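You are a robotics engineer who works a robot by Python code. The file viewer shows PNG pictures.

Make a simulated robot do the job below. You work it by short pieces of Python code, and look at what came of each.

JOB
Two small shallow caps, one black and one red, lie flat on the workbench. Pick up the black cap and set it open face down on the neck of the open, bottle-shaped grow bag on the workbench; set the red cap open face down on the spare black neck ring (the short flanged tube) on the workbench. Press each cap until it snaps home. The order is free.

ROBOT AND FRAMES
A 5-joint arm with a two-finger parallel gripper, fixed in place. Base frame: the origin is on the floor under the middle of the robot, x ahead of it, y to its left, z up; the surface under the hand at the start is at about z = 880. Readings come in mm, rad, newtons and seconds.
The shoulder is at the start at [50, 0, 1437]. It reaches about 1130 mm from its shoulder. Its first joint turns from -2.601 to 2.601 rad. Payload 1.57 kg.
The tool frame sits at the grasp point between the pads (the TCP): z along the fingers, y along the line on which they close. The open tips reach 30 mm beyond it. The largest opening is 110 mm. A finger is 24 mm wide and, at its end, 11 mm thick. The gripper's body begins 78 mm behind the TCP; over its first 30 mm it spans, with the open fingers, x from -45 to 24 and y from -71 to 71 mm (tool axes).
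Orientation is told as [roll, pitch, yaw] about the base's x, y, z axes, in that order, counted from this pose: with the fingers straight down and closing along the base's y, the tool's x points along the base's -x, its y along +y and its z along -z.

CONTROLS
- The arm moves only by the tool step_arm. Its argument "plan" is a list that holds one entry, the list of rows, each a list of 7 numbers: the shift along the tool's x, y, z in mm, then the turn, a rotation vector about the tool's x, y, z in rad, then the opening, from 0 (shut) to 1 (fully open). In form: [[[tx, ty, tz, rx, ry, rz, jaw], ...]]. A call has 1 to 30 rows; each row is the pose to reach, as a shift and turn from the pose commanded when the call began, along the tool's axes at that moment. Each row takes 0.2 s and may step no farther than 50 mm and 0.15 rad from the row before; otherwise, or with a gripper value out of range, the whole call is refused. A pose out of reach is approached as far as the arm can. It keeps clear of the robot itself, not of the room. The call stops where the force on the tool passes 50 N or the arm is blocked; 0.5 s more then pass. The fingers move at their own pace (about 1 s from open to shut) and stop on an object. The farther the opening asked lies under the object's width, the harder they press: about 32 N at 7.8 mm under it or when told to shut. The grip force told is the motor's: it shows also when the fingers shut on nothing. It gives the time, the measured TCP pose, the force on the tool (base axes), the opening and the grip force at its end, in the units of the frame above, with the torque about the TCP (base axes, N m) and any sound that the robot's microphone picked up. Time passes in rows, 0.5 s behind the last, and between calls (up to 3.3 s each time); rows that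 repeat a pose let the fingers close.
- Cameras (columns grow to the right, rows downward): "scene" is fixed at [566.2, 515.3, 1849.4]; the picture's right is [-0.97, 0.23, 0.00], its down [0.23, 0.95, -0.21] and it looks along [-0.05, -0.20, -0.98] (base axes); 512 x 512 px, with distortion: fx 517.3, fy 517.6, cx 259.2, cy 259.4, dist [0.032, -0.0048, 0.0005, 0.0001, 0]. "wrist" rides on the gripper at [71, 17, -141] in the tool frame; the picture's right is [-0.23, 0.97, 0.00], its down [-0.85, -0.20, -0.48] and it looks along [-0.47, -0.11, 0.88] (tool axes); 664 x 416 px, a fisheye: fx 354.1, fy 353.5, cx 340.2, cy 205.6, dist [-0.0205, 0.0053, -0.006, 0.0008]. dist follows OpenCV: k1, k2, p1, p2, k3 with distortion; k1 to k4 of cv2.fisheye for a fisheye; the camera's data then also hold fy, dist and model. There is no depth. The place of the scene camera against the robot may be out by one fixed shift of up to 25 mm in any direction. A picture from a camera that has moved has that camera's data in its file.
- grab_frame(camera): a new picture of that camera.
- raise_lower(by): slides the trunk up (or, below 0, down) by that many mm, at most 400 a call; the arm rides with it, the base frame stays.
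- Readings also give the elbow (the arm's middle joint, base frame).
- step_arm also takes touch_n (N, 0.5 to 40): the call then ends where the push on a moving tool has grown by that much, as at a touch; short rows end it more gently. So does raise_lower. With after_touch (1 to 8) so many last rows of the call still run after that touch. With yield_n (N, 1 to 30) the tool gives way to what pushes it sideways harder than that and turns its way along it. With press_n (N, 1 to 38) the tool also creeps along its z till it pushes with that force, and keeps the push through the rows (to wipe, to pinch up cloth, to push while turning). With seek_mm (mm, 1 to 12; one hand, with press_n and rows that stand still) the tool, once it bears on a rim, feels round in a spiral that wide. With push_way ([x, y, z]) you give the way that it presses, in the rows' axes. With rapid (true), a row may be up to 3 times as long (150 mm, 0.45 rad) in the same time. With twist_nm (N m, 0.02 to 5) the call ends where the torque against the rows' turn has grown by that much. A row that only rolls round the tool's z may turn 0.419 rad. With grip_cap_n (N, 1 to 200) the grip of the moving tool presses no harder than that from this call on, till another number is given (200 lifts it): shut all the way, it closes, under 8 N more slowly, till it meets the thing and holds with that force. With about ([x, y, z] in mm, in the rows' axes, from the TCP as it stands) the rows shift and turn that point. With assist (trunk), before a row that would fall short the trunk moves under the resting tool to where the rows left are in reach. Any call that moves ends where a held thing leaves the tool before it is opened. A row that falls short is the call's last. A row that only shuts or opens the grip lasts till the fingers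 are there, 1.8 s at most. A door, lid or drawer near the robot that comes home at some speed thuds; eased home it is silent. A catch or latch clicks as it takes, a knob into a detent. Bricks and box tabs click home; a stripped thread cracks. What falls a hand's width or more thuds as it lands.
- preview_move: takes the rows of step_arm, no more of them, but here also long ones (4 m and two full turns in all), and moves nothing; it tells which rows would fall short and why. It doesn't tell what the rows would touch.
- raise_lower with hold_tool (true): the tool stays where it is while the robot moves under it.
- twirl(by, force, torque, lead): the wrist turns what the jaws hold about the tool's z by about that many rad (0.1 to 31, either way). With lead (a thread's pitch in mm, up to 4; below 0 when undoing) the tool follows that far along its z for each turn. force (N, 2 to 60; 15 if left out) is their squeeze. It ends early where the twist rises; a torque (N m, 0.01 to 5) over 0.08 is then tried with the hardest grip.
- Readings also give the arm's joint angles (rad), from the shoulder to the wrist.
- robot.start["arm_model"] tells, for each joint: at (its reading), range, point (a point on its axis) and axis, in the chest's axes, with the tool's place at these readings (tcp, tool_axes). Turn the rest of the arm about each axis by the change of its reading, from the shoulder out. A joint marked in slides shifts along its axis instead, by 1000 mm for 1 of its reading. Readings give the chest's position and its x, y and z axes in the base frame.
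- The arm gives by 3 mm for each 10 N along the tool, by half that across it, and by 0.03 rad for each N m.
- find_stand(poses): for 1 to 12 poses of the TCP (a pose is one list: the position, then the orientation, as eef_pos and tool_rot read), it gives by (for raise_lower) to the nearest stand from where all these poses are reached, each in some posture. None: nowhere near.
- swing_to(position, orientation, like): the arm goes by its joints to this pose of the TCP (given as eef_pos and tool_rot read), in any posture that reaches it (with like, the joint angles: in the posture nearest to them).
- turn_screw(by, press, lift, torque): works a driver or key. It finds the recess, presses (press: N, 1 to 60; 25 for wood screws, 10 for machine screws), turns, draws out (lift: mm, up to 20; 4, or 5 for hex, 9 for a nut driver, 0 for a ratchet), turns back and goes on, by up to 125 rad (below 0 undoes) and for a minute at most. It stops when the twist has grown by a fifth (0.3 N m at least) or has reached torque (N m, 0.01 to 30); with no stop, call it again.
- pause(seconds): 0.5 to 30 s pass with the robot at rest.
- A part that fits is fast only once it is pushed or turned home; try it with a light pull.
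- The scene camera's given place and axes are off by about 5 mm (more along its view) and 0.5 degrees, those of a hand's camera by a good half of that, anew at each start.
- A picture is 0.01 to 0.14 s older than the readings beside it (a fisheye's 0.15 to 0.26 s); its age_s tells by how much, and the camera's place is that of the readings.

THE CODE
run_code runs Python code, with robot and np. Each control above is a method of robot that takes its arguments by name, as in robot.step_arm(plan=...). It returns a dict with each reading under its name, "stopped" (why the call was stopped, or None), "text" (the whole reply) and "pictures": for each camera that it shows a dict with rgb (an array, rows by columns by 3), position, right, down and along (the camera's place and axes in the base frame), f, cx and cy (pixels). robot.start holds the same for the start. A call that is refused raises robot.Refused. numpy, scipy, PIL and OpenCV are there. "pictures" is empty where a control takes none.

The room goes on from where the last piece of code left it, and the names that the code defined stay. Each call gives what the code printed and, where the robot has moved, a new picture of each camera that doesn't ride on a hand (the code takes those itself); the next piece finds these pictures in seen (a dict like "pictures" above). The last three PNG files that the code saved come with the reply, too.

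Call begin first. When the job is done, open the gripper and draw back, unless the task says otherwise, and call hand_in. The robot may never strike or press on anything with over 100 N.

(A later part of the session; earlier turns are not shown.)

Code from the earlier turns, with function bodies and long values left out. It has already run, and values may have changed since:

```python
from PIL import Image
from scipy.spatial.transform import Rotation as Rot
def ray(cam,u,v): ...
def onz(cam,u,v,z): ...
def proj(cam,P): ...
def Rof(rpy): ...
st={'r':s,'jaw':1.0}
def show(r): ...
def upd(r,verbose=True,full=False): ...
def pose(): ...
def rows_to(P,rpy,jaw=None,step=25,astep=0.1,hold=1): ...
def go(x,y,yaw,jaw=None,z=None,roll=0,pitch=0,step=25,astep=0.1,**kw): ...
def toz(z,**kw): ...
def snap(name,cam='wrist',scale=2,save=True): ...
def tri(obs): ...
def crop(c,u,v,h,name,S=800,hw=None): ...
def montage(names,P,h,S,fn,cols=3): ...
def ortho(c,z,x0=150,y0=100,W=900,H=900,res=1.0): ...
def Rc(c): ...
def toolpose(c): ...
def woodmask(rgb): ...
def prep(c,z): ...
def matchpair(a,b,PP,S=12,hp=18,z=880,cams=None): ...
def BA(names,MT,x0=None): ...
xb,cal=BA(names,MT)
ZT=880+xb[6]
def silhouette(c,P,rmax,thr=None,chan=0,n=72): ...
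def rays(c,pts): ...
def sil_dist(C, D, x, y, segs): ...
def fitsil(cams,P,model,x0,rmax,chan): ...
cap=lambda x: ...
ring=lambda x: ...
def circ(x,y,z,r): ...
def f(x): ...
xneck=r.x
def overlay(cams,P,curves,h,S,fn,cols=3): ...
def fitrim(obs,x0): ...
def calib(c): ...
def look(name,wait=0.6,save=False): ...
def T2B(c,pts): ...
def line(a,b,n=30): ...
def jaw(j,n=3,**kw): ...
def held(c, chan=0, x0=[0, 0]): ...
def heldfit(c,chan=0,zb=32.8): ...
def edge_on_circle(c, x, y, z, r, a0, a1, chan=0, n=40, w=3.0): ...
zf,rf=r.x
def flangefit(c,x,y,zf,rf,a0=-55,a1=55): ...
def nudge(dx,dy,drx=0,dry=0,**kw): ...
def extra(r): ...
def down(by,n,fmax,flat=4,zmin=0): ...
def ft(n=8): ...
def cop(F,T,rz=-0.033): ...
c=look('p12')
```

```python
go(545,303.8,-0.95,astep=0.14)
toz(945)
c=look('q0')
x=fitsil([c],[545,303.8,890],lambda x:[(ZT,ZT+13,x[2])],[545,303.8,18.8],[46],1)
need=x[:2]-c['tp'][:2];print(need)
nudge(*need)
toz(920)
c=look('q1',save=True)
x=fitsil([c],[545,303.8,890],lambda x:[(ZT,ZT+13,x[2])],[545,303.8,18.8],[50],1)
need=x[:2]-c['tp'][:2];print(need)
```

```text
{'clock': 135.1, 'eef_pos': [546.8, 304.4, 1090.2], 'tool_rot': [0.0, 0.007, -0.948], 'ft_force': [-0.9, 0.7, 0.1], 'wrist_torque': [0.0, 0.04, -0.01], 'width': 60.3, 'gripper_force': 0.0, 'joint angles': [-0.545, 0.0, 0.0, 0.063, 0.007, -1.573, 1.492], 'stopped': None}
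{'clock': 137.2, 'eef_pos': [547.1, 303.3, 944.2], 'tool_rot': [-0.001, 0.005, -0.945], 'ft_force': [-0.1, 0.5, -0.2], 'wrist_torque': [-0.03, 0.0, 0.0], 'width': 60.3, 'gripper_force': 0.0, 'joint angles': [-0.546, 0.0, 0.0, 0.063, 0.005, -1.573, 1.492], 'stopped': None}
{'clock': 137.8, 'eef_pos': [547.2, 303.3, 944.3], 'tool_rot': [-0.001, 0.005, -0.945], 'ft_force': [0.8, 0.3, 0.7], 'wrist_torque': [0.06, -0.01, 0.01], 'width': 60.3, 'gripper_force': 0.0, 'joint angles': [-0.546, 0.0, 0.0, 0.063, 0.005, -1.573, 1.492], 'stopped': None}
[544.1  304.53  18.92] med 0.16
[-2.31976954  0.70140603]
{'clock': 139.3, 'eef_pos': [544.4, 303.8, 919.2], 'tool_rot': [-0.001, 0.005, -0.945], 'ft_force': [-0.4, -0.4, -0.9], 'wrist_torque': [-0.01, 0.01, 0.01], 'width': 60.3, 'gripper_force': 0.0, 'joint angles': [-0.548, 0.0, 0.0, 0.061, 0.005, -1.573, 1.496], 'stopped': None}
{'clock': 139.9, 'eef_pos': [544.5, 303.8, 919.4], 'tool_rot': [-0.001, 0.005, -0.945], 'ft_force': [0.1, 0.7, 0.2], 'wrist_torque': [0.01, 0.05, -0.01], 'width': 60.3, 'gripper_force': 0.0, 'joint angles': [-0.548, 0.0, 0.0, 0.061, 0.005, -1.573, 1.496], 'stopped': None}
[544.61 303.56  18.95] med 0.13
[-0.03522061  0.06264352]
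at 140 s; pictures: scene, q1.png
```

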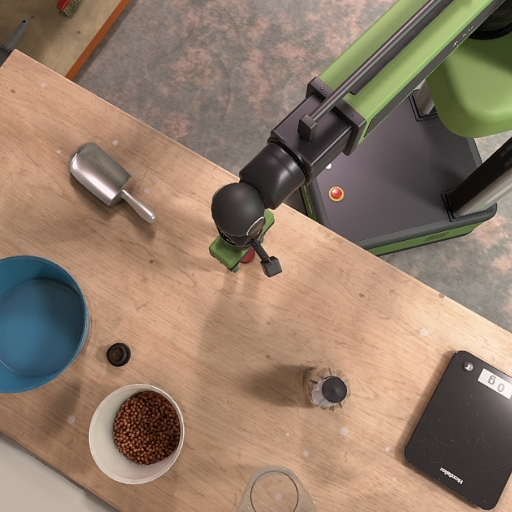

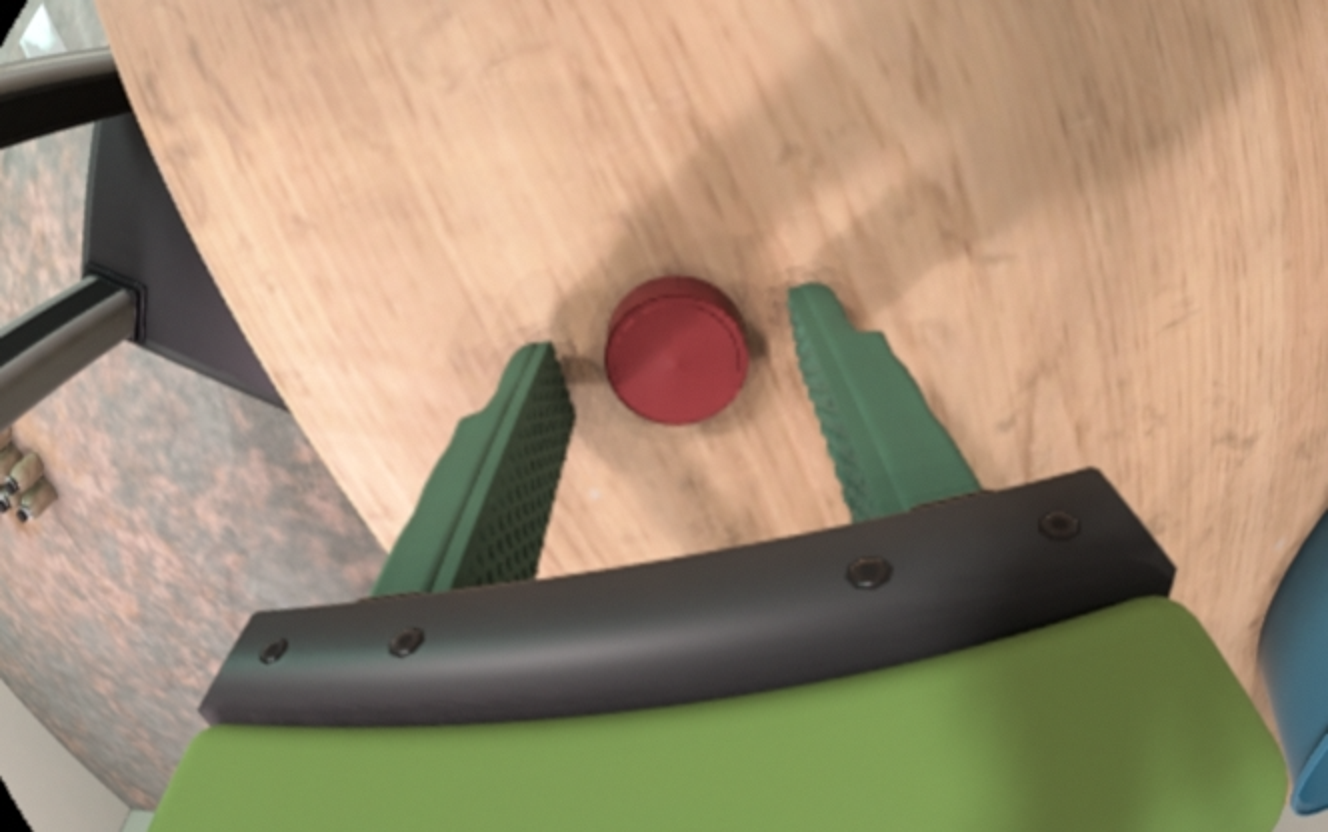

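```python
upd(robot.raise_lower(by=-5.8))
jaw(44/110)
jaw(0,n=6,grip_cap_n=10)
jaw(0,n=4,grip_cap_n=30)
c=look('q2');print(c['tp']);zb=c['tp'][2]-ZT
heldfit(c,1,zb)
assert 35<st['r']['width']<39
toz(940)
toz(1060)
c=look('q3');hr=heldfit(c,1,zb)
go(810.9,431.6,-0.95)
c=look('q4',save=True)
```

```text
{'clock': 140.6, 'eef_pos': [543.9, 304.1, 914.1], 'tool_rot': [-0.001, 0.005, -0.945], 'ft_force': [-0.1, 0.3, 0.2], 'wrist_torque': [-0.03, -0.02, -0.01], 'width': 60.3, 'gripper_force': 0.0, 'joint angles': [-0.548, 0.0, 0.0, 0.061, 0.005, -1.573, 1.496], 'stopped': None}
{'clock': 141.6, 'eef_pos': [543.7, 304.2, 914.2], 'tool_rot': [-0.001, 0.005, -0.945], 'ft_force': [0.1, 0.8, 0.0], 'wrist_torque': [-0.01, 0.01, -0.01], 'width': 44.4, 'gripper_force': 0.0, 'joint angles': [-0.55, 0.0, 0.0, 0.061, 0.005, -1.573, 1.496], 'stopped': None}
{'clock': 143.6, 'eef_pos': [543.5, 304.2, 914.2], 'tool_rot': [-0.001, 0.005, -0.945], 'ft_force': [0.3, 0.6, 0.6], 'wrist_torque': [0.04, 0.0, 0.03], 'width': 37.7, 'gripper_force': 8.3, 'joint angles': [-0.55, 0.0, 0.0, 0.061, 0.005, -1.573, 1.496], 'stopped': None}
{'clock': 144.5, 'eef_pos': [543.5, 304.2, 914.2], 'tool_rot': [0.0, 0.005, -0.945], 'ft_force': [0.8, 0.3, 1.4], 'wrist_torque': [0.01, -0.05, 0.0], 'width': 36.6, 'gripper_force': 30.2, 'joint angles': [-0.55, 0.0, 0.0, 0.061, 0.005, -1.573, 1.496], 'stopped': None}
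{'clock': 145.1, 'eef_pos': [543.5, 304.2, 914.2], 'tool_rot': [-0.001, 0.005, -0.945], 'ft_force': [-0.7, -0.4, -0.1], 'wrist_torque': [-0.05, 0.04, 0.0], 'width': 36.6, 'gripper_force': 30.4, 'joint angles': [-0.55, 0.0, 0.0, 0.061, 0.005, -1.573, 1.496], 'stopped': None}
[543.79853144 304.41281792 913.82334421]
cap in tool [-0.44  0.07 19.01] 0.08
{'clock': 146.0, 'eef_pos': [544.5, 305.8, 938.5], 'tool_rot': [0.0, 0.005, -0.945], 'ft_force': [-1.3, -0.4, -0.3], 'wrist_torque': [-0.01, 0.01, 0.02], 'width': 36.6, 'gripper_force': 30.6, 'joint angles': [-0.55, 0.0, 0.0, 0.061, 0.005, -1.573, 1.496], 'stopped': None}
{'clock': 147.9, 'eef_pos': [544.8, 304.0, 1061.3], 'tool_rot': [-0.001, 0.005, -0.945], 'ft_force': [0.0, -0.9, 0.7], 'wrist_torque': [0.04, -0.03, -0.01], 'width': 36.6, 'gripper_force': 30.2, 'joint angles': [-0.55, 0.0, 0.0, 0.061, 0.005, -1.573, 1.496], 'stopped': None}
{'clock': 148.5, 'eef_pos': [544.7, 304.1, 1061.1], 'tool_rot': [0.0, 0.005, -0.945], 'ft_force': [-0.1, 0.6, -0.2], 'wrist_torque': [0.04, 0.0, -0.03], 'width': 36.6, 'gripper_force': 30.2, 'joint angles': [-0.55, 0.0, 0.0, 0.061, 0.005, -1.573, 1.496], 'stopped': None}
cap in tool [-0.41  0.06 18.93] 0.09
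{'clock': 151.4, 'eef_pos': [812.2, 430.7, 1060.9], 'tool_rot': [0.004, -0.006, -0.956], 'ft_force': [0.2, 0.6, -0.4], 'wrist_torque': [0.01, -0.02, 0.0], 'width': 36.6, 'gripper_force': 30.4, 'joint angles': [-0.515, 0.0, 0.0, 0.354, -0.005, -1.569, 1.471], 'stopped': None}
{'clock': 152.0, 'eef_pos': [812.2, 430.7, 1060.7], 'tool_rot': [0.004, -0.006, -0.956], 'ft_force': [-0.5, -0.1, 0.3], 'wrist_torque': [-0.03, -0.02, 0.02], 'width': 36.6, 'gripper_force': 30.4, 'joint angles': [-0.515, 0.0, 0.0, 0.354, -0.005, -1.567, 1.471], 'stopped': None}
at 152 s; pictures: scene, q4.png
```

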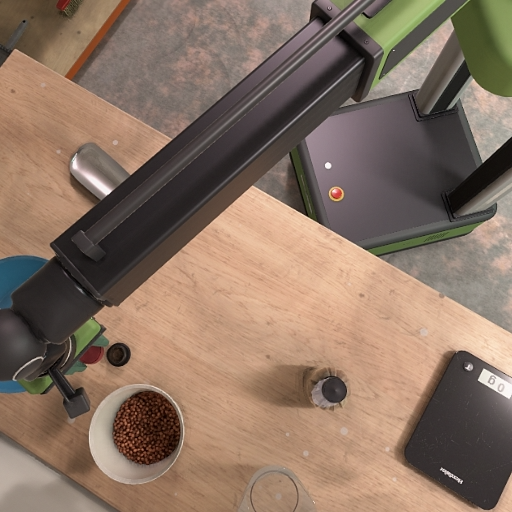

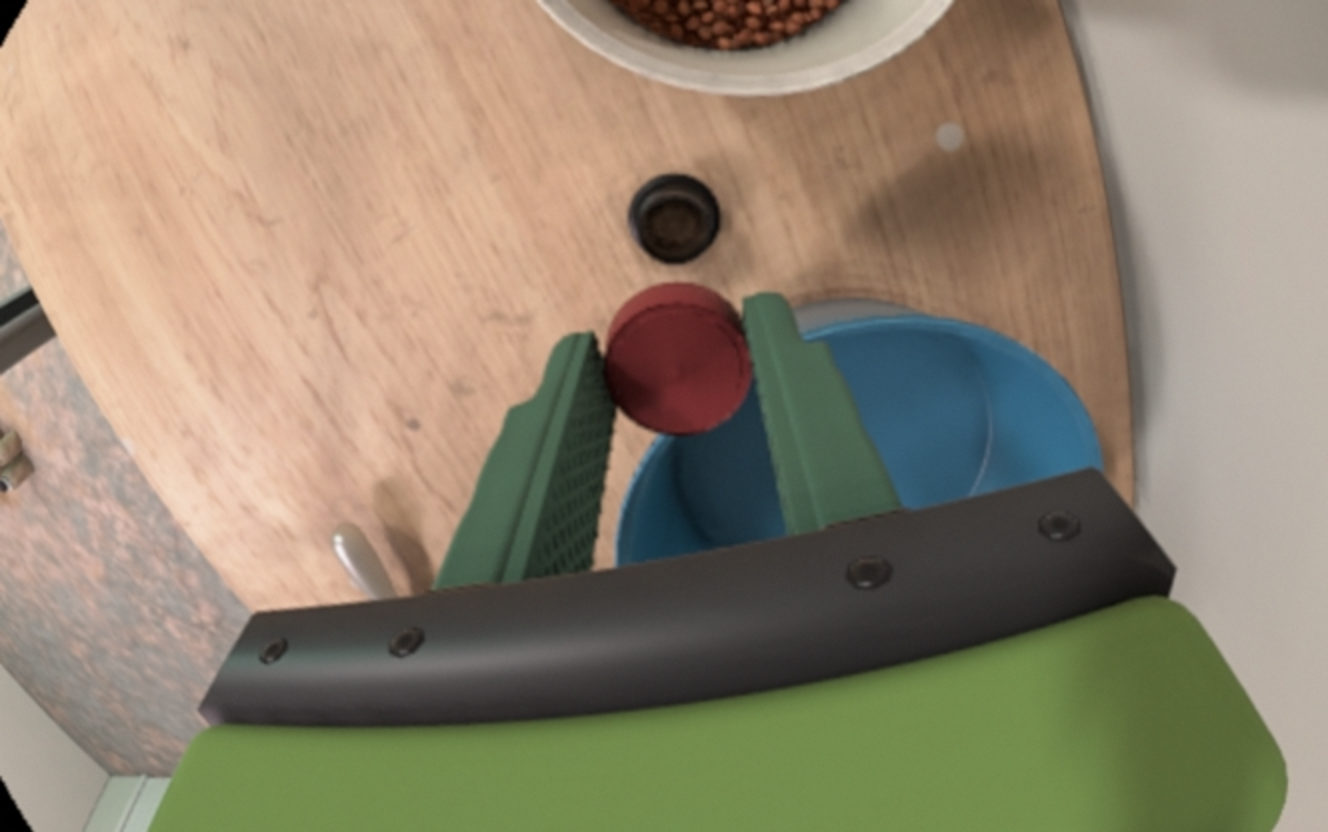

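```python
nudge(-1.0,0.8,drx=-0.003,dry=0.007)
toz(985,touch_n=4)
c=look('q5')
xr=fitsil([c],[810.9,431.6,892],lambda x:[(ZT,ZT+2.54,20.96),(ZT,904.84,15.24)],[811,431],[34],0)
q=flangefit(c,810.9,431.6,ZT,20.96,-70,70)
toz(947,touch_n=4)
c=look('q6')
q=flangefit(c,810.9,431.6,ZT,20.96,-50,50)
capB=T2B(c,[hr[0],hr[1],zb])[0];need=q-capB[:2];print('cap',capB,'need',need)
overlay([cal['q5'],c],[810.9,431.6,905],[(circ(810.9,431.6,904.8,15.24),'lime'),(circ(810.9,431.6,ZT,20.96),'cyan')],70,750,'m.png')
```

```text
{'clock': 157.8, 'eef_pos': [810.1, 430.5, 984.9], 'tool_rot': [-0.012, -0.005, -0.955], 'ft_force': [-1.0, 0.2, -0.3], 'wrist_torque': [-0.01, 0.01, -0.03], 'width': 36.6, 'gripper_force': 30.4, 'joint angles': [-0.517, 0.0, 0.0, 0.358, -0.005, -1.583, 1.473], 'stopped': None}
{'clock': 158.4, 'eef_pos': [810.0, 430.4, 984.9], 'tool_rot': [-0.012, -0.005, -0.955], 'ft_force': [-0.3, -0.1, 0.1], 'wrist_torque': [0.02, -0.01, -0.01], 'width': 36.6, 'gripper_force': 30.9, 'joint angles': [-0.517, 0.0, 0.0, 0.358, -0.005, -1.583, 1.473], 'stopped': None}
[809.52 431.77] med 0.98
flange [809.84 430.98] 40 0.05
{'clock': 161.4, 'eef_pos': [811.0, 432.5, 947.1], 'tool_rot': [-0.012, -0.005, -0.955], 'ft_force': [0.1, 0.0, 0.1], 'wrist_torque': [0.01, 0.02, -0.06], 'width': 36.6, 'gripper_force': 30.4, 'joint angles': [-0.518, 0.0, 0.0, 0.358, -0.005, -1.583, 1.473], 'stopped': None}
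{'clock': 162.0, 'eef_pos': [810.9, 432.5, 947.1], 'tool_rot': [-0.012, -0.005, -0.955], 'ft_force': [0.8, 0.9, 0.7], 'wrist_torque': [-0.01, 0.0, -0.03], 'width': 36.6, 'gripper_force': 30.2, 'joint angles': [-0.518, 0.0, 0.0, 0.358, -0.005, -1.583, 1.473], 'stopped': None}
flange [810.55 431.33] 40 0.04
cap [810.90723894 430.99148051 913.66697708] need [-0.3545457   0.33808804]
at 162 s; pictures: scene, m.png
```

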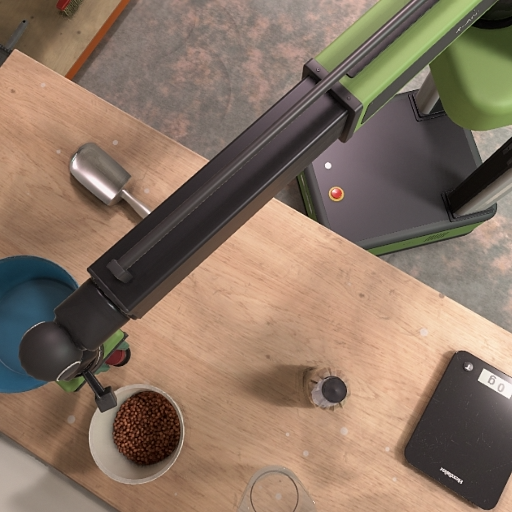

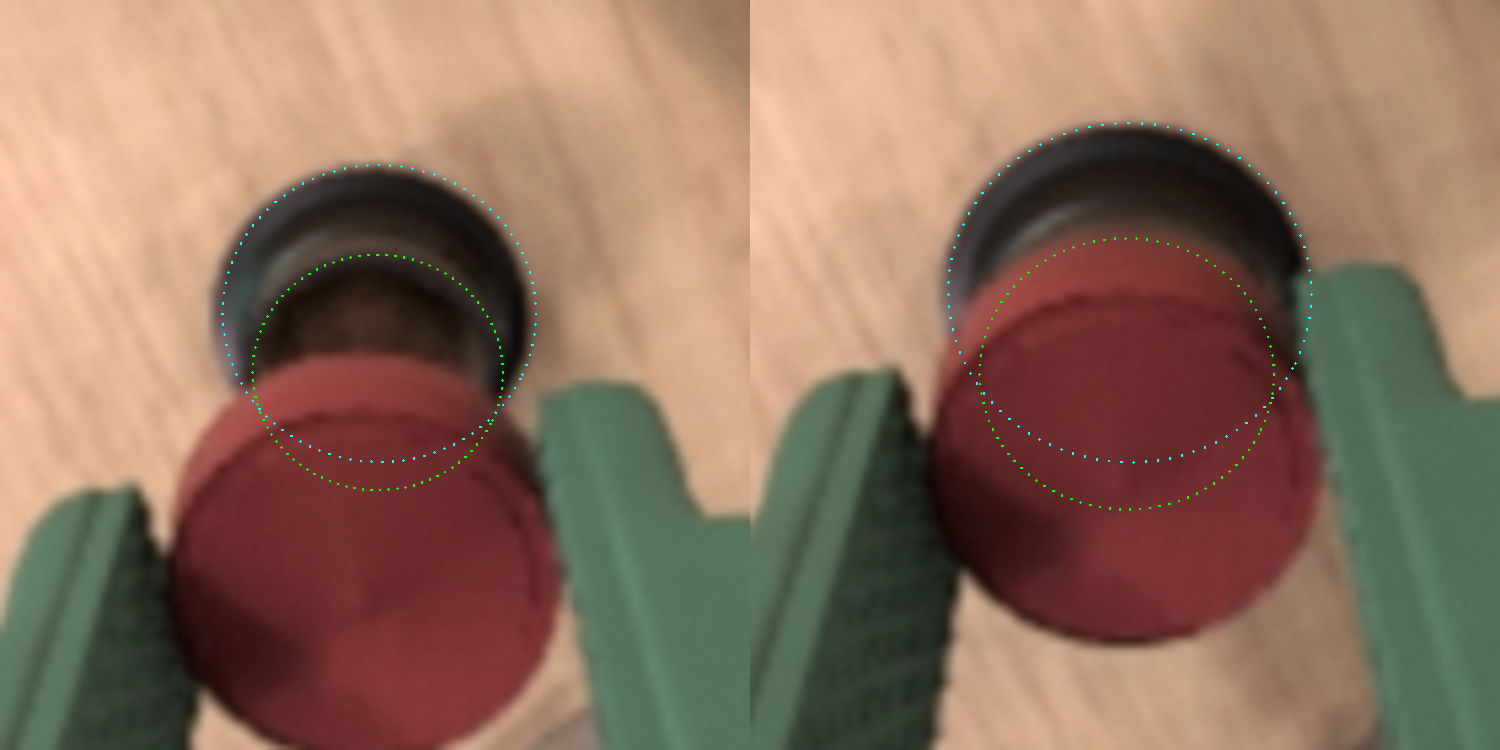

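```python
for i in range(3):
    p,R=pose()
    rv=Rot.from_matrix(Rof([0,0.002,st['r']['tool_rot'][2]])@R.T).as_rotvec()
    tilt=np.linalg.norm(rv[:2])
    if tilt<0.006: rv*=0
    if tilt<0.006 and np.linalg.norm(need)<0.6: break
    nudge(need[0],need[1],rv[0]*0.8,rv[1]*0.8)
    c=look('q7')
    q=flangefit(c,810.9,431.6,ZT,20.96,-50,50)
    capB=T2B(c,[hr[0],hr[1],zb])[0];need=q-capB[:2];print('cap',capB,'need',need)
overlay([c],[810.9,431.6,905],[(circ(810.9,431.6,904.8,15.24),'lime'),(circ(810.9,431.6,ZT,20.96),'cyan')],70,750,'m.png')
```

```text
{'clock': 163.3, 'eef_pos': [810.9, 430.3, 946.6], 'tool_rot': [0.001, 0.004, -0.955], 'ft_force': [1.2, 0.6, -0.3], 'wrist_torque': [-0.02, 0.0, 0.01], 'width': 36.6, 'gripper_force': 30.4, 'joint angles': [-0.513, 0.0, 0.0, 0.356, 0.005, -1.573, 1.468], 'stopped': None}
flange [810.12 431.88] 40 0.05
cap [811.33917035 431.18860799 912.69522333] need [-1.2220069   0.69303305]
{'clock': 164.6, 'eef_pos': [810.6, 433.4, 947.5], 'tool_rot': [0.001, 0.004, -0.955], 'ft_force': [-0.1, 0.3, -0.1], 'wrist_torque': [0.0, -0.02, -0.02], 'width': 36.6, 'gripper_force': 30.1, 'joint angles': [-0.517, 0.0, 0.0, 0.354, 0.005, -1.573, 1.471], 'stopped': None}
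flange [810.59 432.13] 40 0.04
cap [810.04080735 433.19338205 914.01033594] need [ 0.55084201 -1.05873998]
{'clock': 165.9, 'eef_pos': [810.1, 430.0, 946.9], 'tool_rot': [0.001, 0.004, -0.955], 'ft_force': [0.2, 0.4, -0.4], 'wrist_torque': [-0.01, 0.02, 0.01], 'width': 36.6, 'gripper_force': 30.4, 'joint angles': [-0.513, 0.0, 0.0, 0.354, 0.005, -1.573, 1.468], 'stopped': None}
flange [810.19 431.98] 40 0.05
cap [810.19973009 430.61865772 912.91454481] need [-0.00788914  1.35908746]
at 166 s; pictures: scene, m.png
```

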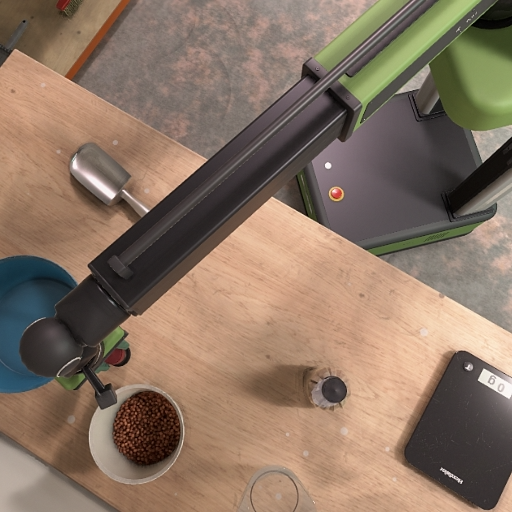

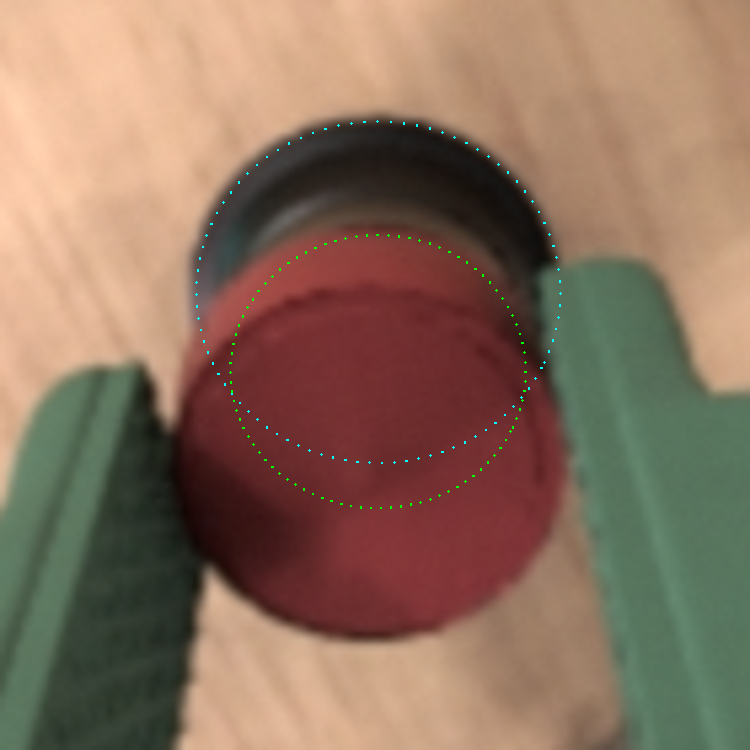

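```python
bias=np.array([-0.25,0.35])
for i in range(6):
    e=need-bias
    if np.linalg.norm(e)<0.5: break
    nudge(*(e*0.5))
    c=look('q7')
    q=flangefit(c,810.9,431.6,ZT,20.96,-50,50)
    capB=T2B(c,[hr[0],hr[1],zb])[0];need=q-capB[:2];print('cap',capB,'need',need)
```

```text
{'clock': 167.2, 'eef_pos': [810.1, 430.0, 946.9], 'tool_rot': [0.001, 0.004, -0.955], 'ft_force': [0.7, 1.0, -0.2], 'wrist_torque': [0.04, -0.01, -0.03], 'width': 36.6, 'gripper_force': 30.2, 'joint angles': [-0.513, 0.0, 0.0, 0.354, 0.005, -1.573, 1.468], 'stopped': None}
flange [810.22 431.96] 40 0.06
cap [810.19973009 430.61865772 912.91454481] need [0.024775   1.33648713]
{'clock': 168.5, 'eef_pos': [810.0, 431.7, 947.3], 'tool_rot': [0.001, 0.004, -0.955], 'ft_force': [0.1, -0.3, 0.0], 'wrist_torque': [-0.01, -0.03, 0.0], 'width': 36.6, 'gripper_force': 29.9, 'joint angles': [-0.515, 0.0, 0.0, 0.354, 0.005, -1.573, 1.47], 'stopped': None}
flange [810.37 431.56] 40 0.06
cap [810.3903607  431.40877503 913.65273351] need [-0.02142483  0.14743585]
at 169 s; pictures: scene
```

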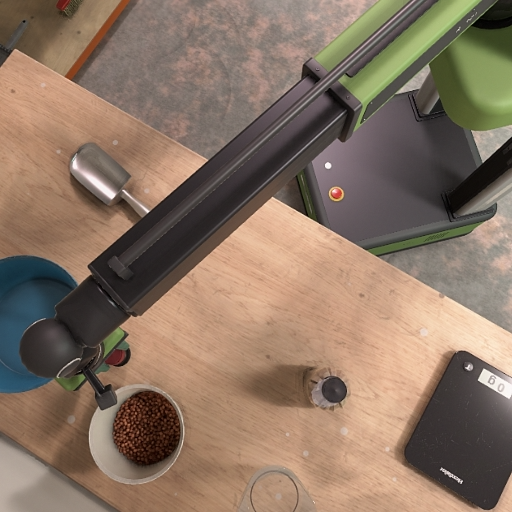

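```python
upd(robot.raise_lower(by=-5))
down(1.5,14,2.5,zmin=924)
c=look('q8')
q=flangefit(c,810.9,431.6,ZT,20.96,-50,50)
overlay([c],[810.9,431.6,905],[(circ(810.9,431.6,ZT,20.96),'cyan')],70,750,'m.png')
```

```text
{'clock': 169.2, 'eef_pos': [810.2, 431.9, 943.0], 'tool_rot': [0.001, 0.004, -0.955], 'ft_force': [0.5, 0.9, -0.3], 'wrist_torque': [0.01, 0.0, 0.02], 'width': 36.6, 'gripper_force': 30.4, 'joint angles': [-0.515, 0.0, 0.0, 0.354, 0.005, -1.573, 1.47], 'stopped': None}
[812.0, 432.7, 940.2] chest 1177.2 F [-0.5, 0.0, 0.2] [0.3, 0.3, 0.6] T [0.03, 0.0, 0.02] w 36.6 ['mean force: [-0.08, 0.14, 0.21]']
[809.8, 431.7, 938.9] chest 1177.1 F [0.2, 0.4, 0.3] [0.6, 0.3, -0.7] T [-0.02, 0.01, 0.02] w 36.6 ['mean force: [0.3, 0.33, -0.04]']
[810.8, 431.5, 937.9] chest 1175.7 F [-0.4, -0.1, 0.8] [-0.1, 0.6, -0.6] T [-0.01, 0.0, -0.01] w 36.6 ['mean force: [0.12, -0.14, -0.16]']
[811.4, 432.9, 937.8] chest 1174.5 F [-0.3, 0.4, -0.1] [0.9, 0.2, 0.4] T [0.02, 0.03, 0.01] w 36.6 ['mean force: [-0.16, 0.03, 0.0]']
[810.2, 431.2, 935.0] chest 1171.7 F [0.2, 0.1, 0.5] [-0.4, 0.7, 0.2] T [0.01, -0.01, -0.02] w 36.6 ['mean force: [-0.51, 0.14, 0.34]']
[810.1, 432.0, 933.3] chest 1171.7 F [-0.6, -0.1, -1.2] [0.5, 0.0, 1.2] T [0.02, -0.04, 0.02] w 36.6 ['mean force: [-0.03, -0.22, 0.12]']
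[810.3, 431.4, 929.6] chest 1169.5 F [0.2, 0.2, -0.7] [0.2, 0.0, -0.6] T [0.01, -0.02, 0.01] w 36.6 ['mean force: [0.13, -0.08, 0.04]']
[812.5, 432.6, 931.8] chest 1167.3 F [0.4, -0.1, 0.2] [0.5, 0.4, 0.4] T [-0.02, -0.01, 0.0] w 36.6 ['mean force: [-0.29, 0.2, -0.15]']
[812.1, 431.9, 929.4] chest 1166.8 F [-0.9, -1.0, -0.2] [-0.6, -0.2, -0.4] T [0.01, -0.03, -0.01] w 36.6 ['mean force: [0.11, -0.12, 0.06]']
[809.7, 431.5, 927.7] chest 1164.5 F [-0.8, 1.3, 10.4] [-1.6, 0.5, 11.1] T [0.01, -0.01, -0.02] w 36.6 ['heard: snap', 'mean force: [-0.32, 0.32, 9.91]']
{'clock': 181.1, 'eef_pos': [809.7, 431.5, 927.7], 'tool_rot': [0.001, 0.004, -0.955], 'ft_force': [-0.6, 1.1, 11.8], 'wrist_torque': [0.01, 0.02, -0.03], 'width': 36.6, 'gripper_force': 30.2, 'joint angles': [-0.515, 0.0, 0.0, 0.356, 0.005, -1.573, 1.47], 'stopped': None}
flange [810.38 431.27] 40 0.03
at 181 s; pictures: scene, m.png
```

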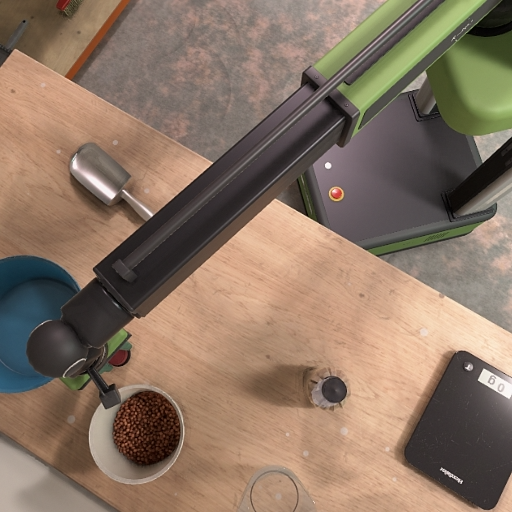

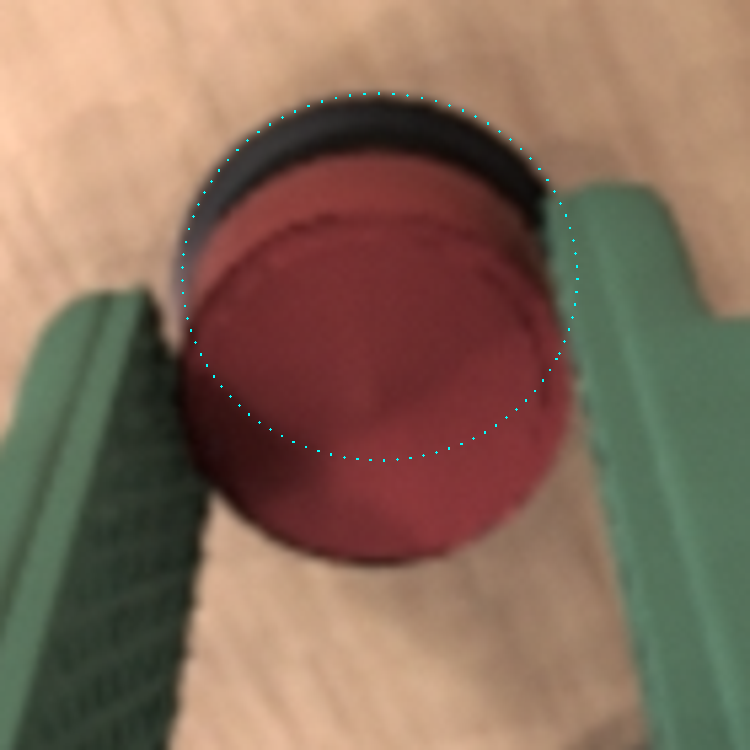

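```python
down(1.0,1,20)
upd(robot.raise_lower(by=8))
c=look('q9')
print(extra(st['r']))
def flange_px(c):
    g=c['rgb'][100:200,335:345,0].mean(1);return 100+np.argmax(g<90)
print('flange top edge row: seated',flange_px(cal['q8']),'lifted',flange_px(c),'above',flange_px(cal['q7']))
M=np.hstack([cal[n]['rgb'][105:245,270:410] for n in ['q8','q9']])
Image.fromarray(M).resize((1400,700),Image.BICUBIC).save('m.png')
```

```text
[809.7, 431.3, 927.7] chest 1164.4 F [-0.2, 0.8, 11.5] [-0.1, 1.2, 10.7] T [0.01, 0.02, 0.02] w 36.6 ['mean force: [-0.31, 0.75, 11.51]']
{'clock': 182.8, 'eef_pos': [809.9, 430.8, 934.5], 'tool_rot': [0.0, 0.006, -0.955], 'ft_force': [-0.6, -0.3, 0.0], 'wrist_torque': [-0.03, -0.02, -0.01], 'width': 36.6, 'gripper_force': 30.6, 'joint angles': [-0.515, 0.0, 0.0, 0.354, 0.005, -1.573, 1.47], 'stopped': None}
{'clock': 183.5, 'eef_pos': [809.9, 431.0, 934.4], 'tool_rot': [0.0, 0.006, -0.955], 'ft_force': [-0.2, -0.2, 0.4], 'wrist_torque': [0.0, 0.03, 0.0], 'width': 36.6, 'gripper_force': 30.5, 'joint angles': [-0.515, 0.0, 0.0, 0.354, 0.005, -1.573, 1.47], 'stopped': None}
['mean force: [-0.04, 0.15, 0.12]']
flange top edge row: seated 130 lifted 130 above 122
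at 184 s; pictures: scene, m.png
```

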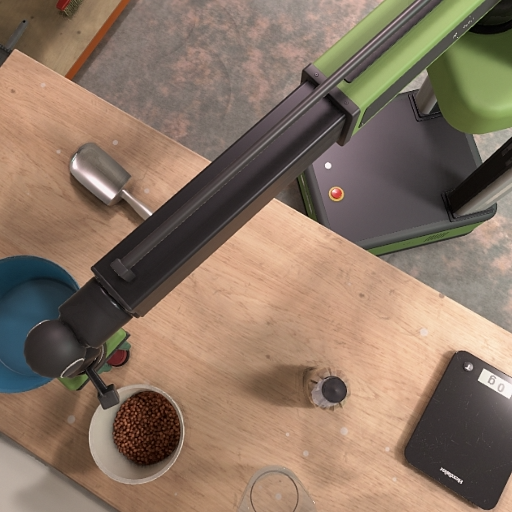

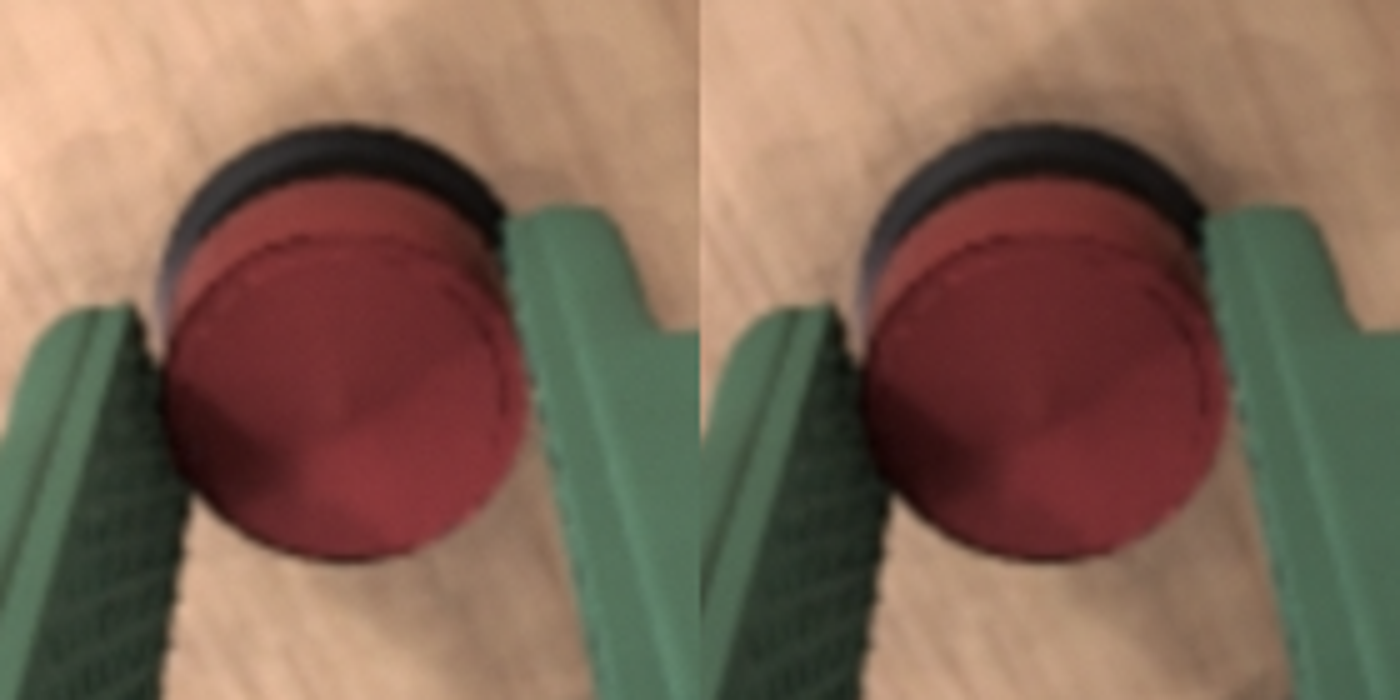

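```python
down(1.5,8,1.5,zmin=924)
jaw(46/110,n=4)
jaw(52/110,n=3)
toz(960)
toz(1080)
c=look('q10')
go(700,400,-0.2,jaw=1.0,astep=0.14)
c=look('q11',save=True)
overlay([cal['q10'],c],[810.9,431.6,895],[(circ(810.5,431.4,906.8,19),'lime'),(circ(810.5,431.4,ZT,20.96),'cyan')],40,700,'m.png')
```

```text
[811.1, 431.3, 933.3] chest 1170.8 F [0.2, -0.1, -0.1] [-0.1, 0.0, -0.8] T [0.01, -0.02, 0.0] w 36.6 ['mean force: [0.18, 0.0, -0.58]']
[811.1, 431.6, 931.5] chest 1169.4 F [0.4, 0.6, -0.5] [-0.5, 0.2, 0.1] T [0.0, 0.0, -0.02] w 36.6 ['mean force: [0.21, 0.39, -0.04]']
[810.3, 432.5, 931.0] chest 1167.3 F [0.6, -0.3, -0.6] [-0.3, -0.4, 0.5] T [0.0, 0.01, 0.02] w 36.6 ['mean force: [0.28, 0.03, -0.19]']
[809.5, 430.8, 927.2] chest 1166.8 F [0.2, -0.2, 0.8] [-0.2, -0.3, 0.8] T [-0.01, -0.01, 0.0] w 36.6 ['mean force: [0.23, 0.11, 0.6]']
[809.5, 430.7, 926.9] chest 1164.8 F [-1.1, 0.8, 9.6] [0.2, 1.3, 9.5] T [0.03, 0.0, 0.04] w 36.6 ['mean force: [-0.39, 0.39, 9.43]']
{'clock': 190.7, 'eef_pos': [810.7, 432.3, 927.6], 'tool_rot': [0.001, 0.007, -0.953], 'ft_force': [0.7, -0.1, 0.4], 'wrist_torque': [0.02, -0.01, 0.0], 'width': 46.0, 'gripper_force': 0.0, 'joint angles': [-0.515, 0.0, 0.0, 0.354, 0.007, -1.571, 1.47], 'stopped': None}
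{'clock': 191.7, 'eef_pos': [811.4, 431.0, 926.3], 'tool_rot': [0.001, 0.007, -0.953], 'ft_force': [-1.4, 0.2, -0.3], 'wrist_torque': [-0.01, 0.0, 0.0], 'width': 51.8, 'gripper_force': 0.1, 'joint angles': [-0.515, 0.0, 0.0, 0.354, 0.007, -1.571, 1.47], 'stopped': None}
{'clock': 192.7, 'eef_pos': [810.0, 432.3, 961.0], 'tool_rot': [0.001, 0.007, -0.953], 'ft_force': [-0.1, 0.6, -0.9], 'wrist_torque': [-0.01, -0.02, -0.01], 'width': 51.8, 'gripper_force': 0.0, 'joint angles': [-0.515, 0.0, 0.0, 0.354, 0.007, -1.571, 1.47], 'stopped': None}
{'clock': 194.5, 'eef_pos': [811.4, 432.7, 1080.6], 'tool_rot': [0.001, 0.007, -0.953], 'ft_force': [0.6, 0.5, -0.6], 'wrist_torque': [-0.03, 0.02, 0.0], 'width': 51.8, 'gripper_force': 0.1, 'joint angles': [-0.515, 0.0, 0.0, 0.354, 0.007, -1.571, 1.47], 'stopped': None}
{'clock': 195.1, 'eef_pos': [811.4, 432.7, 1080.4], 'tool_rot': [0.001, 0.007, -0.953], 'ft_force': [0.0, 0.3, -0.7], 'wrist_torque': [-0.02, 0.0, 0.01], 'width': 51.8, 'gripper_force': 0.0, 'joint angles': [-0.515, 0.0, 0.0, 0.354, 0.007, -1.571, 1.47], 'stopped': None}
{'clock': 197.0, 'eef_pos': [699.8, 399.6, 1080.9], 'tool_rot': [-0.005, 0.001, -0.201], 'ft_force': [0.4, -0.6, 0.2], 'wrist_torque': [-0.02, -0.01, 0.01], 'width': 109.8, 'gripper_force': 0.1, 'joint angles': [-0.552, 0.0, 0.0, 0.243, -0.002, -1.573, 0.752], 'stopped': None}
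{'clock': 197.6, 'eef_pos': [700.1, 399.4, 1080.9], 'tool_rot': [-0.007, 0.001, -0.201], 'ft_force': [-0.9, 0.0, 0.4], 'wrist_torque': [-0.02, 0.0, 0.03], 'width': 109.8, 'gripper_force': 0.0, 'joint angles': [-0.552, 0.0, 0.0, 0.244, -0.003, -1.574, 0.752], 'stopped': None}
at 198 s; pictures: scene, q11.png, m.png
```

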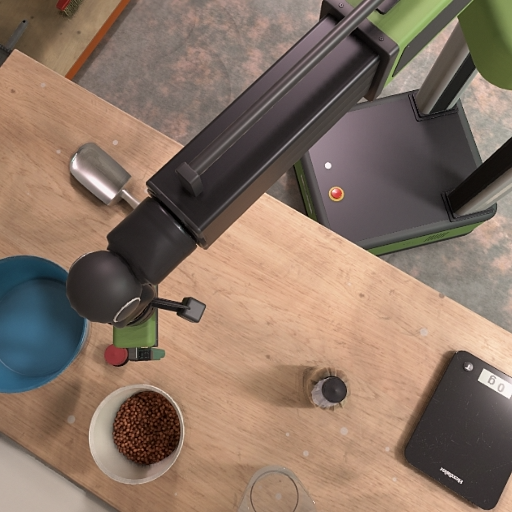

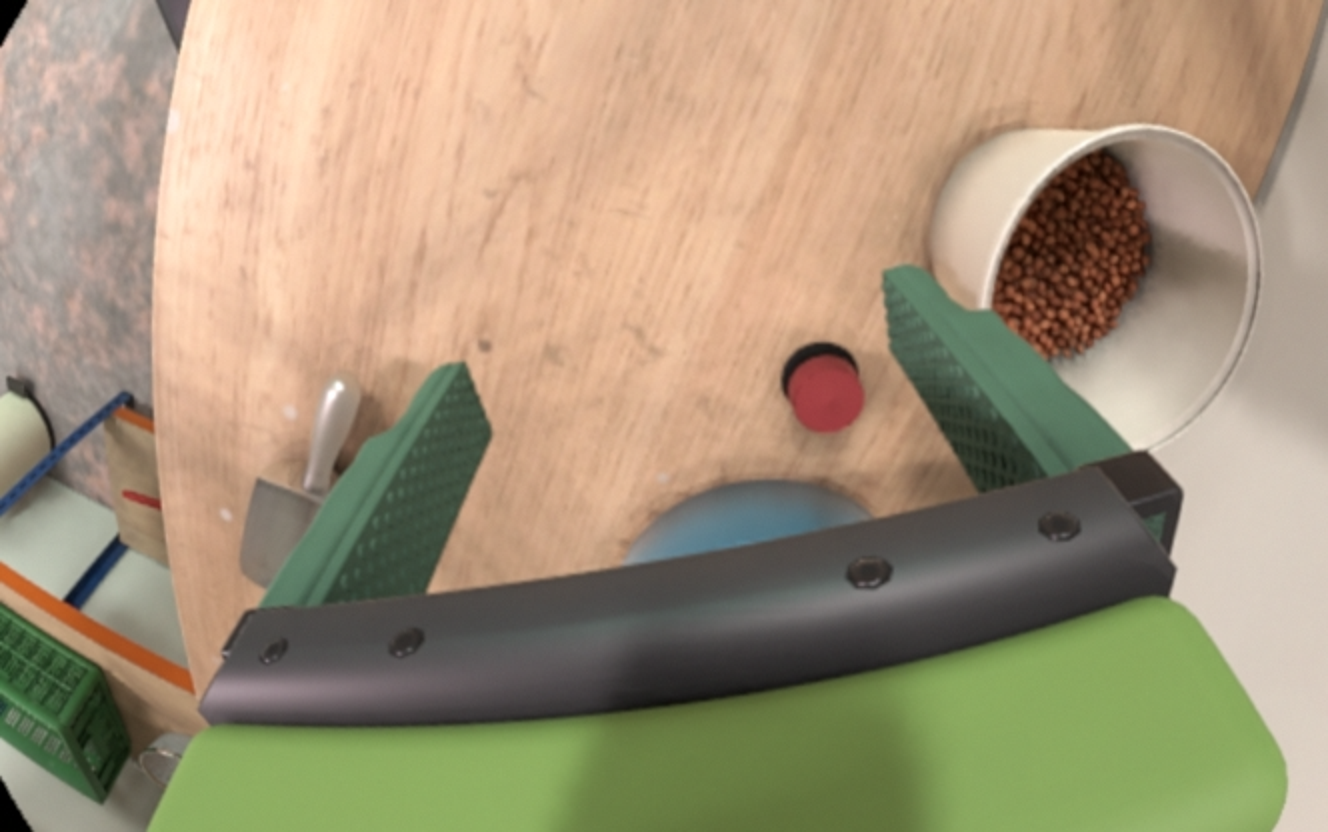

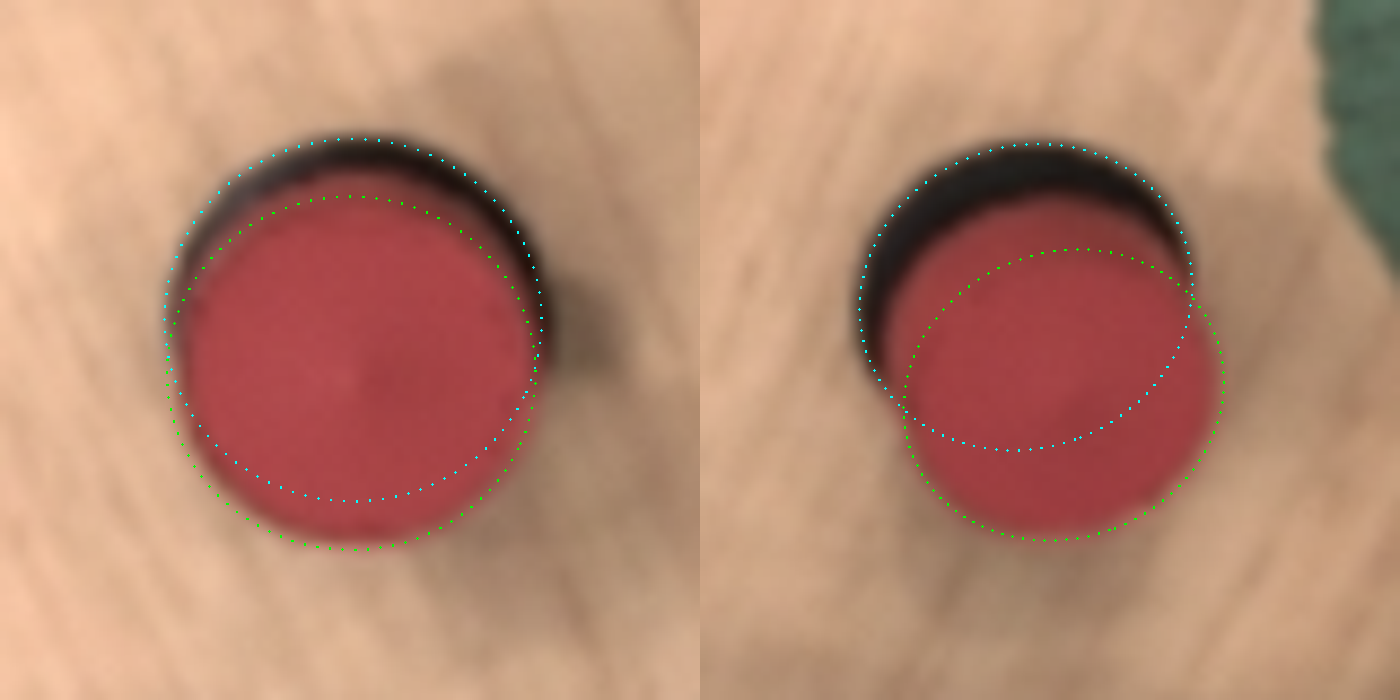

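```python
toz(1150)
go(560,400,0.7,jaw=1.0,astep=0.14)
c=look('end',save=True)
overlay([c],[463,575.5,1005],[(circ(463,575.6,1016,19),'lime'),(circ(463,575.6,zf,rf),'cyan')],45,700,'m.png')
go(600,230,0.4,jaw=1.0,astep=0.14)
```

```text
{'clock': 198.9, 'eef_pos': [699.8, 400.3, 1148.8], 'tool_rot': [-0.007, 0.001, -0.201], 'ft_force': [0.6, -0.2, -0.3], 'wrist_torque': [0.05, -0.02, 0.03], 'width': 109.8, 'gripper_force': 0.1, 'joint angles': [-0.553, 0.0, 0.0, 0.244, -0.003, -1.574, 0.754], 'stopped': None}
{'clock': 201.0, 'eef_pos': [558.4, 399.2, 1148.5], 'tool_rot': [0.003, 0.0, 0.702], 'ft_force': [-0.8, -1.0, 0.3], 'wrist_torque': [0.03, -0.03, -0.03], 'width': 109.8, 'gripper_force': 0.1, 'joint angles': [-0.663, 0.0, 0.0, 0.126, 0.003, -1.571, -0.038], 'stopped': None}
{'clock': 201.6, 'eef_pos': [558.4, 399.5, 1148.5], 'tool_rot': [0.003, 0.0, 0.702], 'ft_force': [-0.3, -0.1, 0.6], 'wrist_torque': [0.0, 0.0, 0.01], 'width': 109.8, 'gripper_force': 0.1, 'joint angles': [-0.663, 0.0, 0.0, 0.127, 0.003, -1.571, -0.037], 'stopped': None}
{'clock': 203.7, 'eef_pos': [601.8, 232.0, 1149.4], 'tool_rot': [0.005, -0.003, 0.401], 'ft_force': [-0.4, -0.3, -0.1], 'wrist_torque': [0.01, -0.03, -0.02], 'width': 109.8, 'gripper_force': 0.0, 'joint angles': [-0.394, 0.0, 0.0, 0.079, 0.007, -1.567, -0.005], 'stopped': None}
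at 204 s; pictures: scene, end.png, m.png
```

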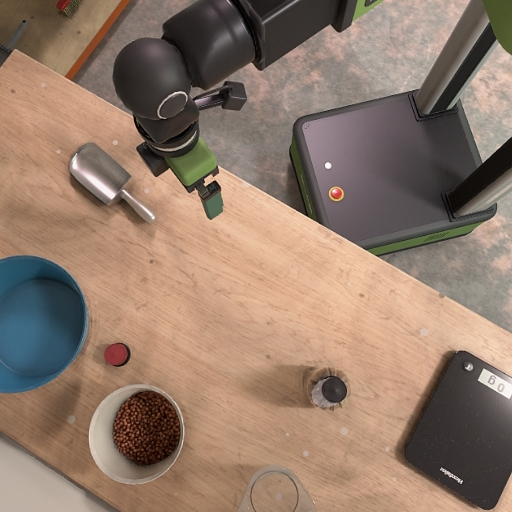

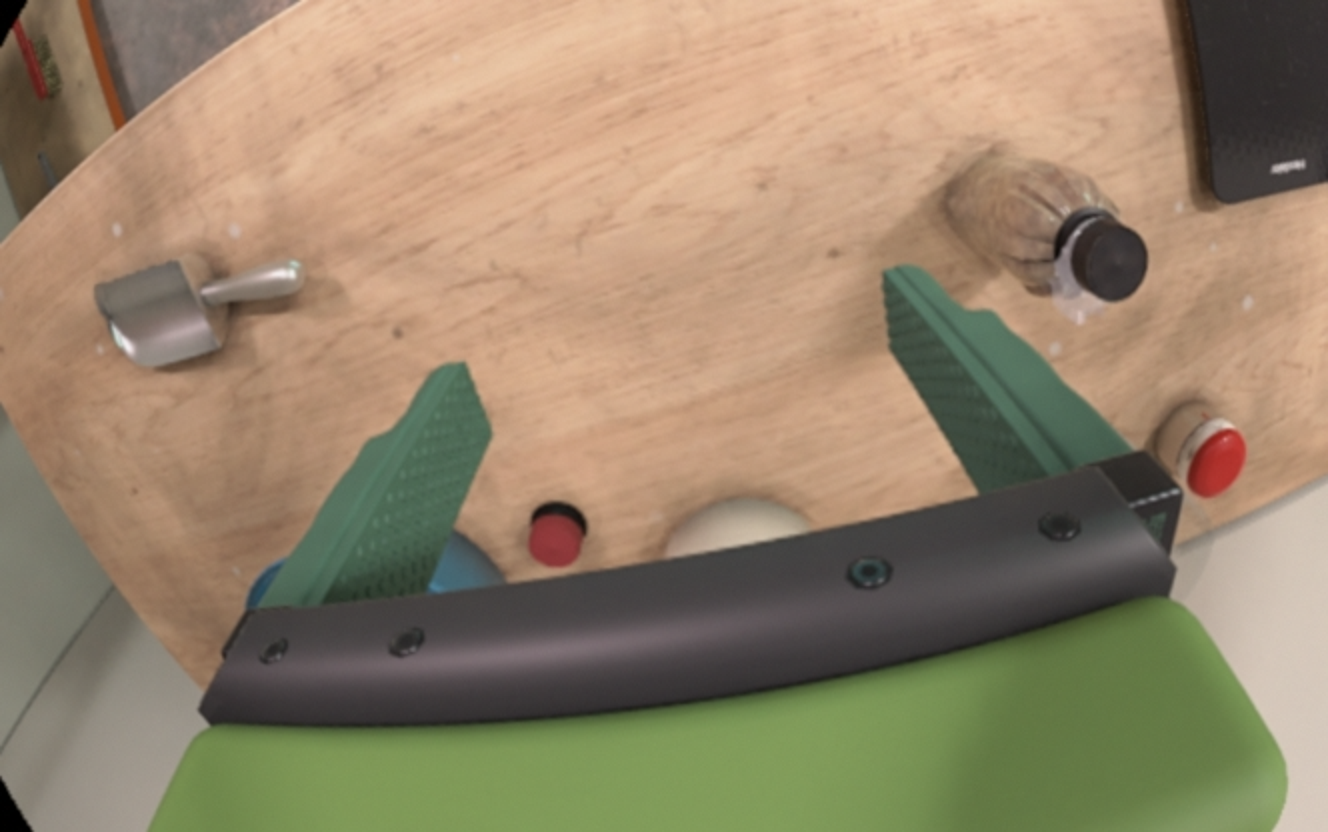

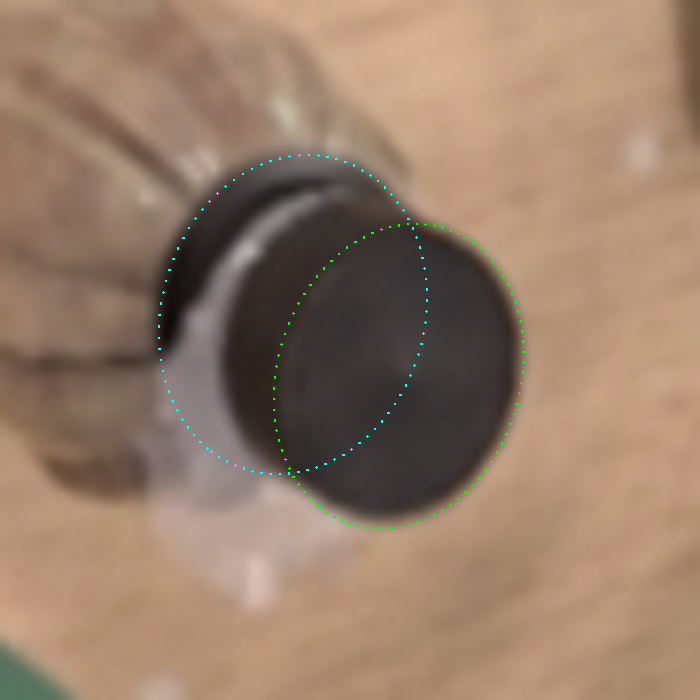

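Request:
hand_in()

```text
Handed in.
```

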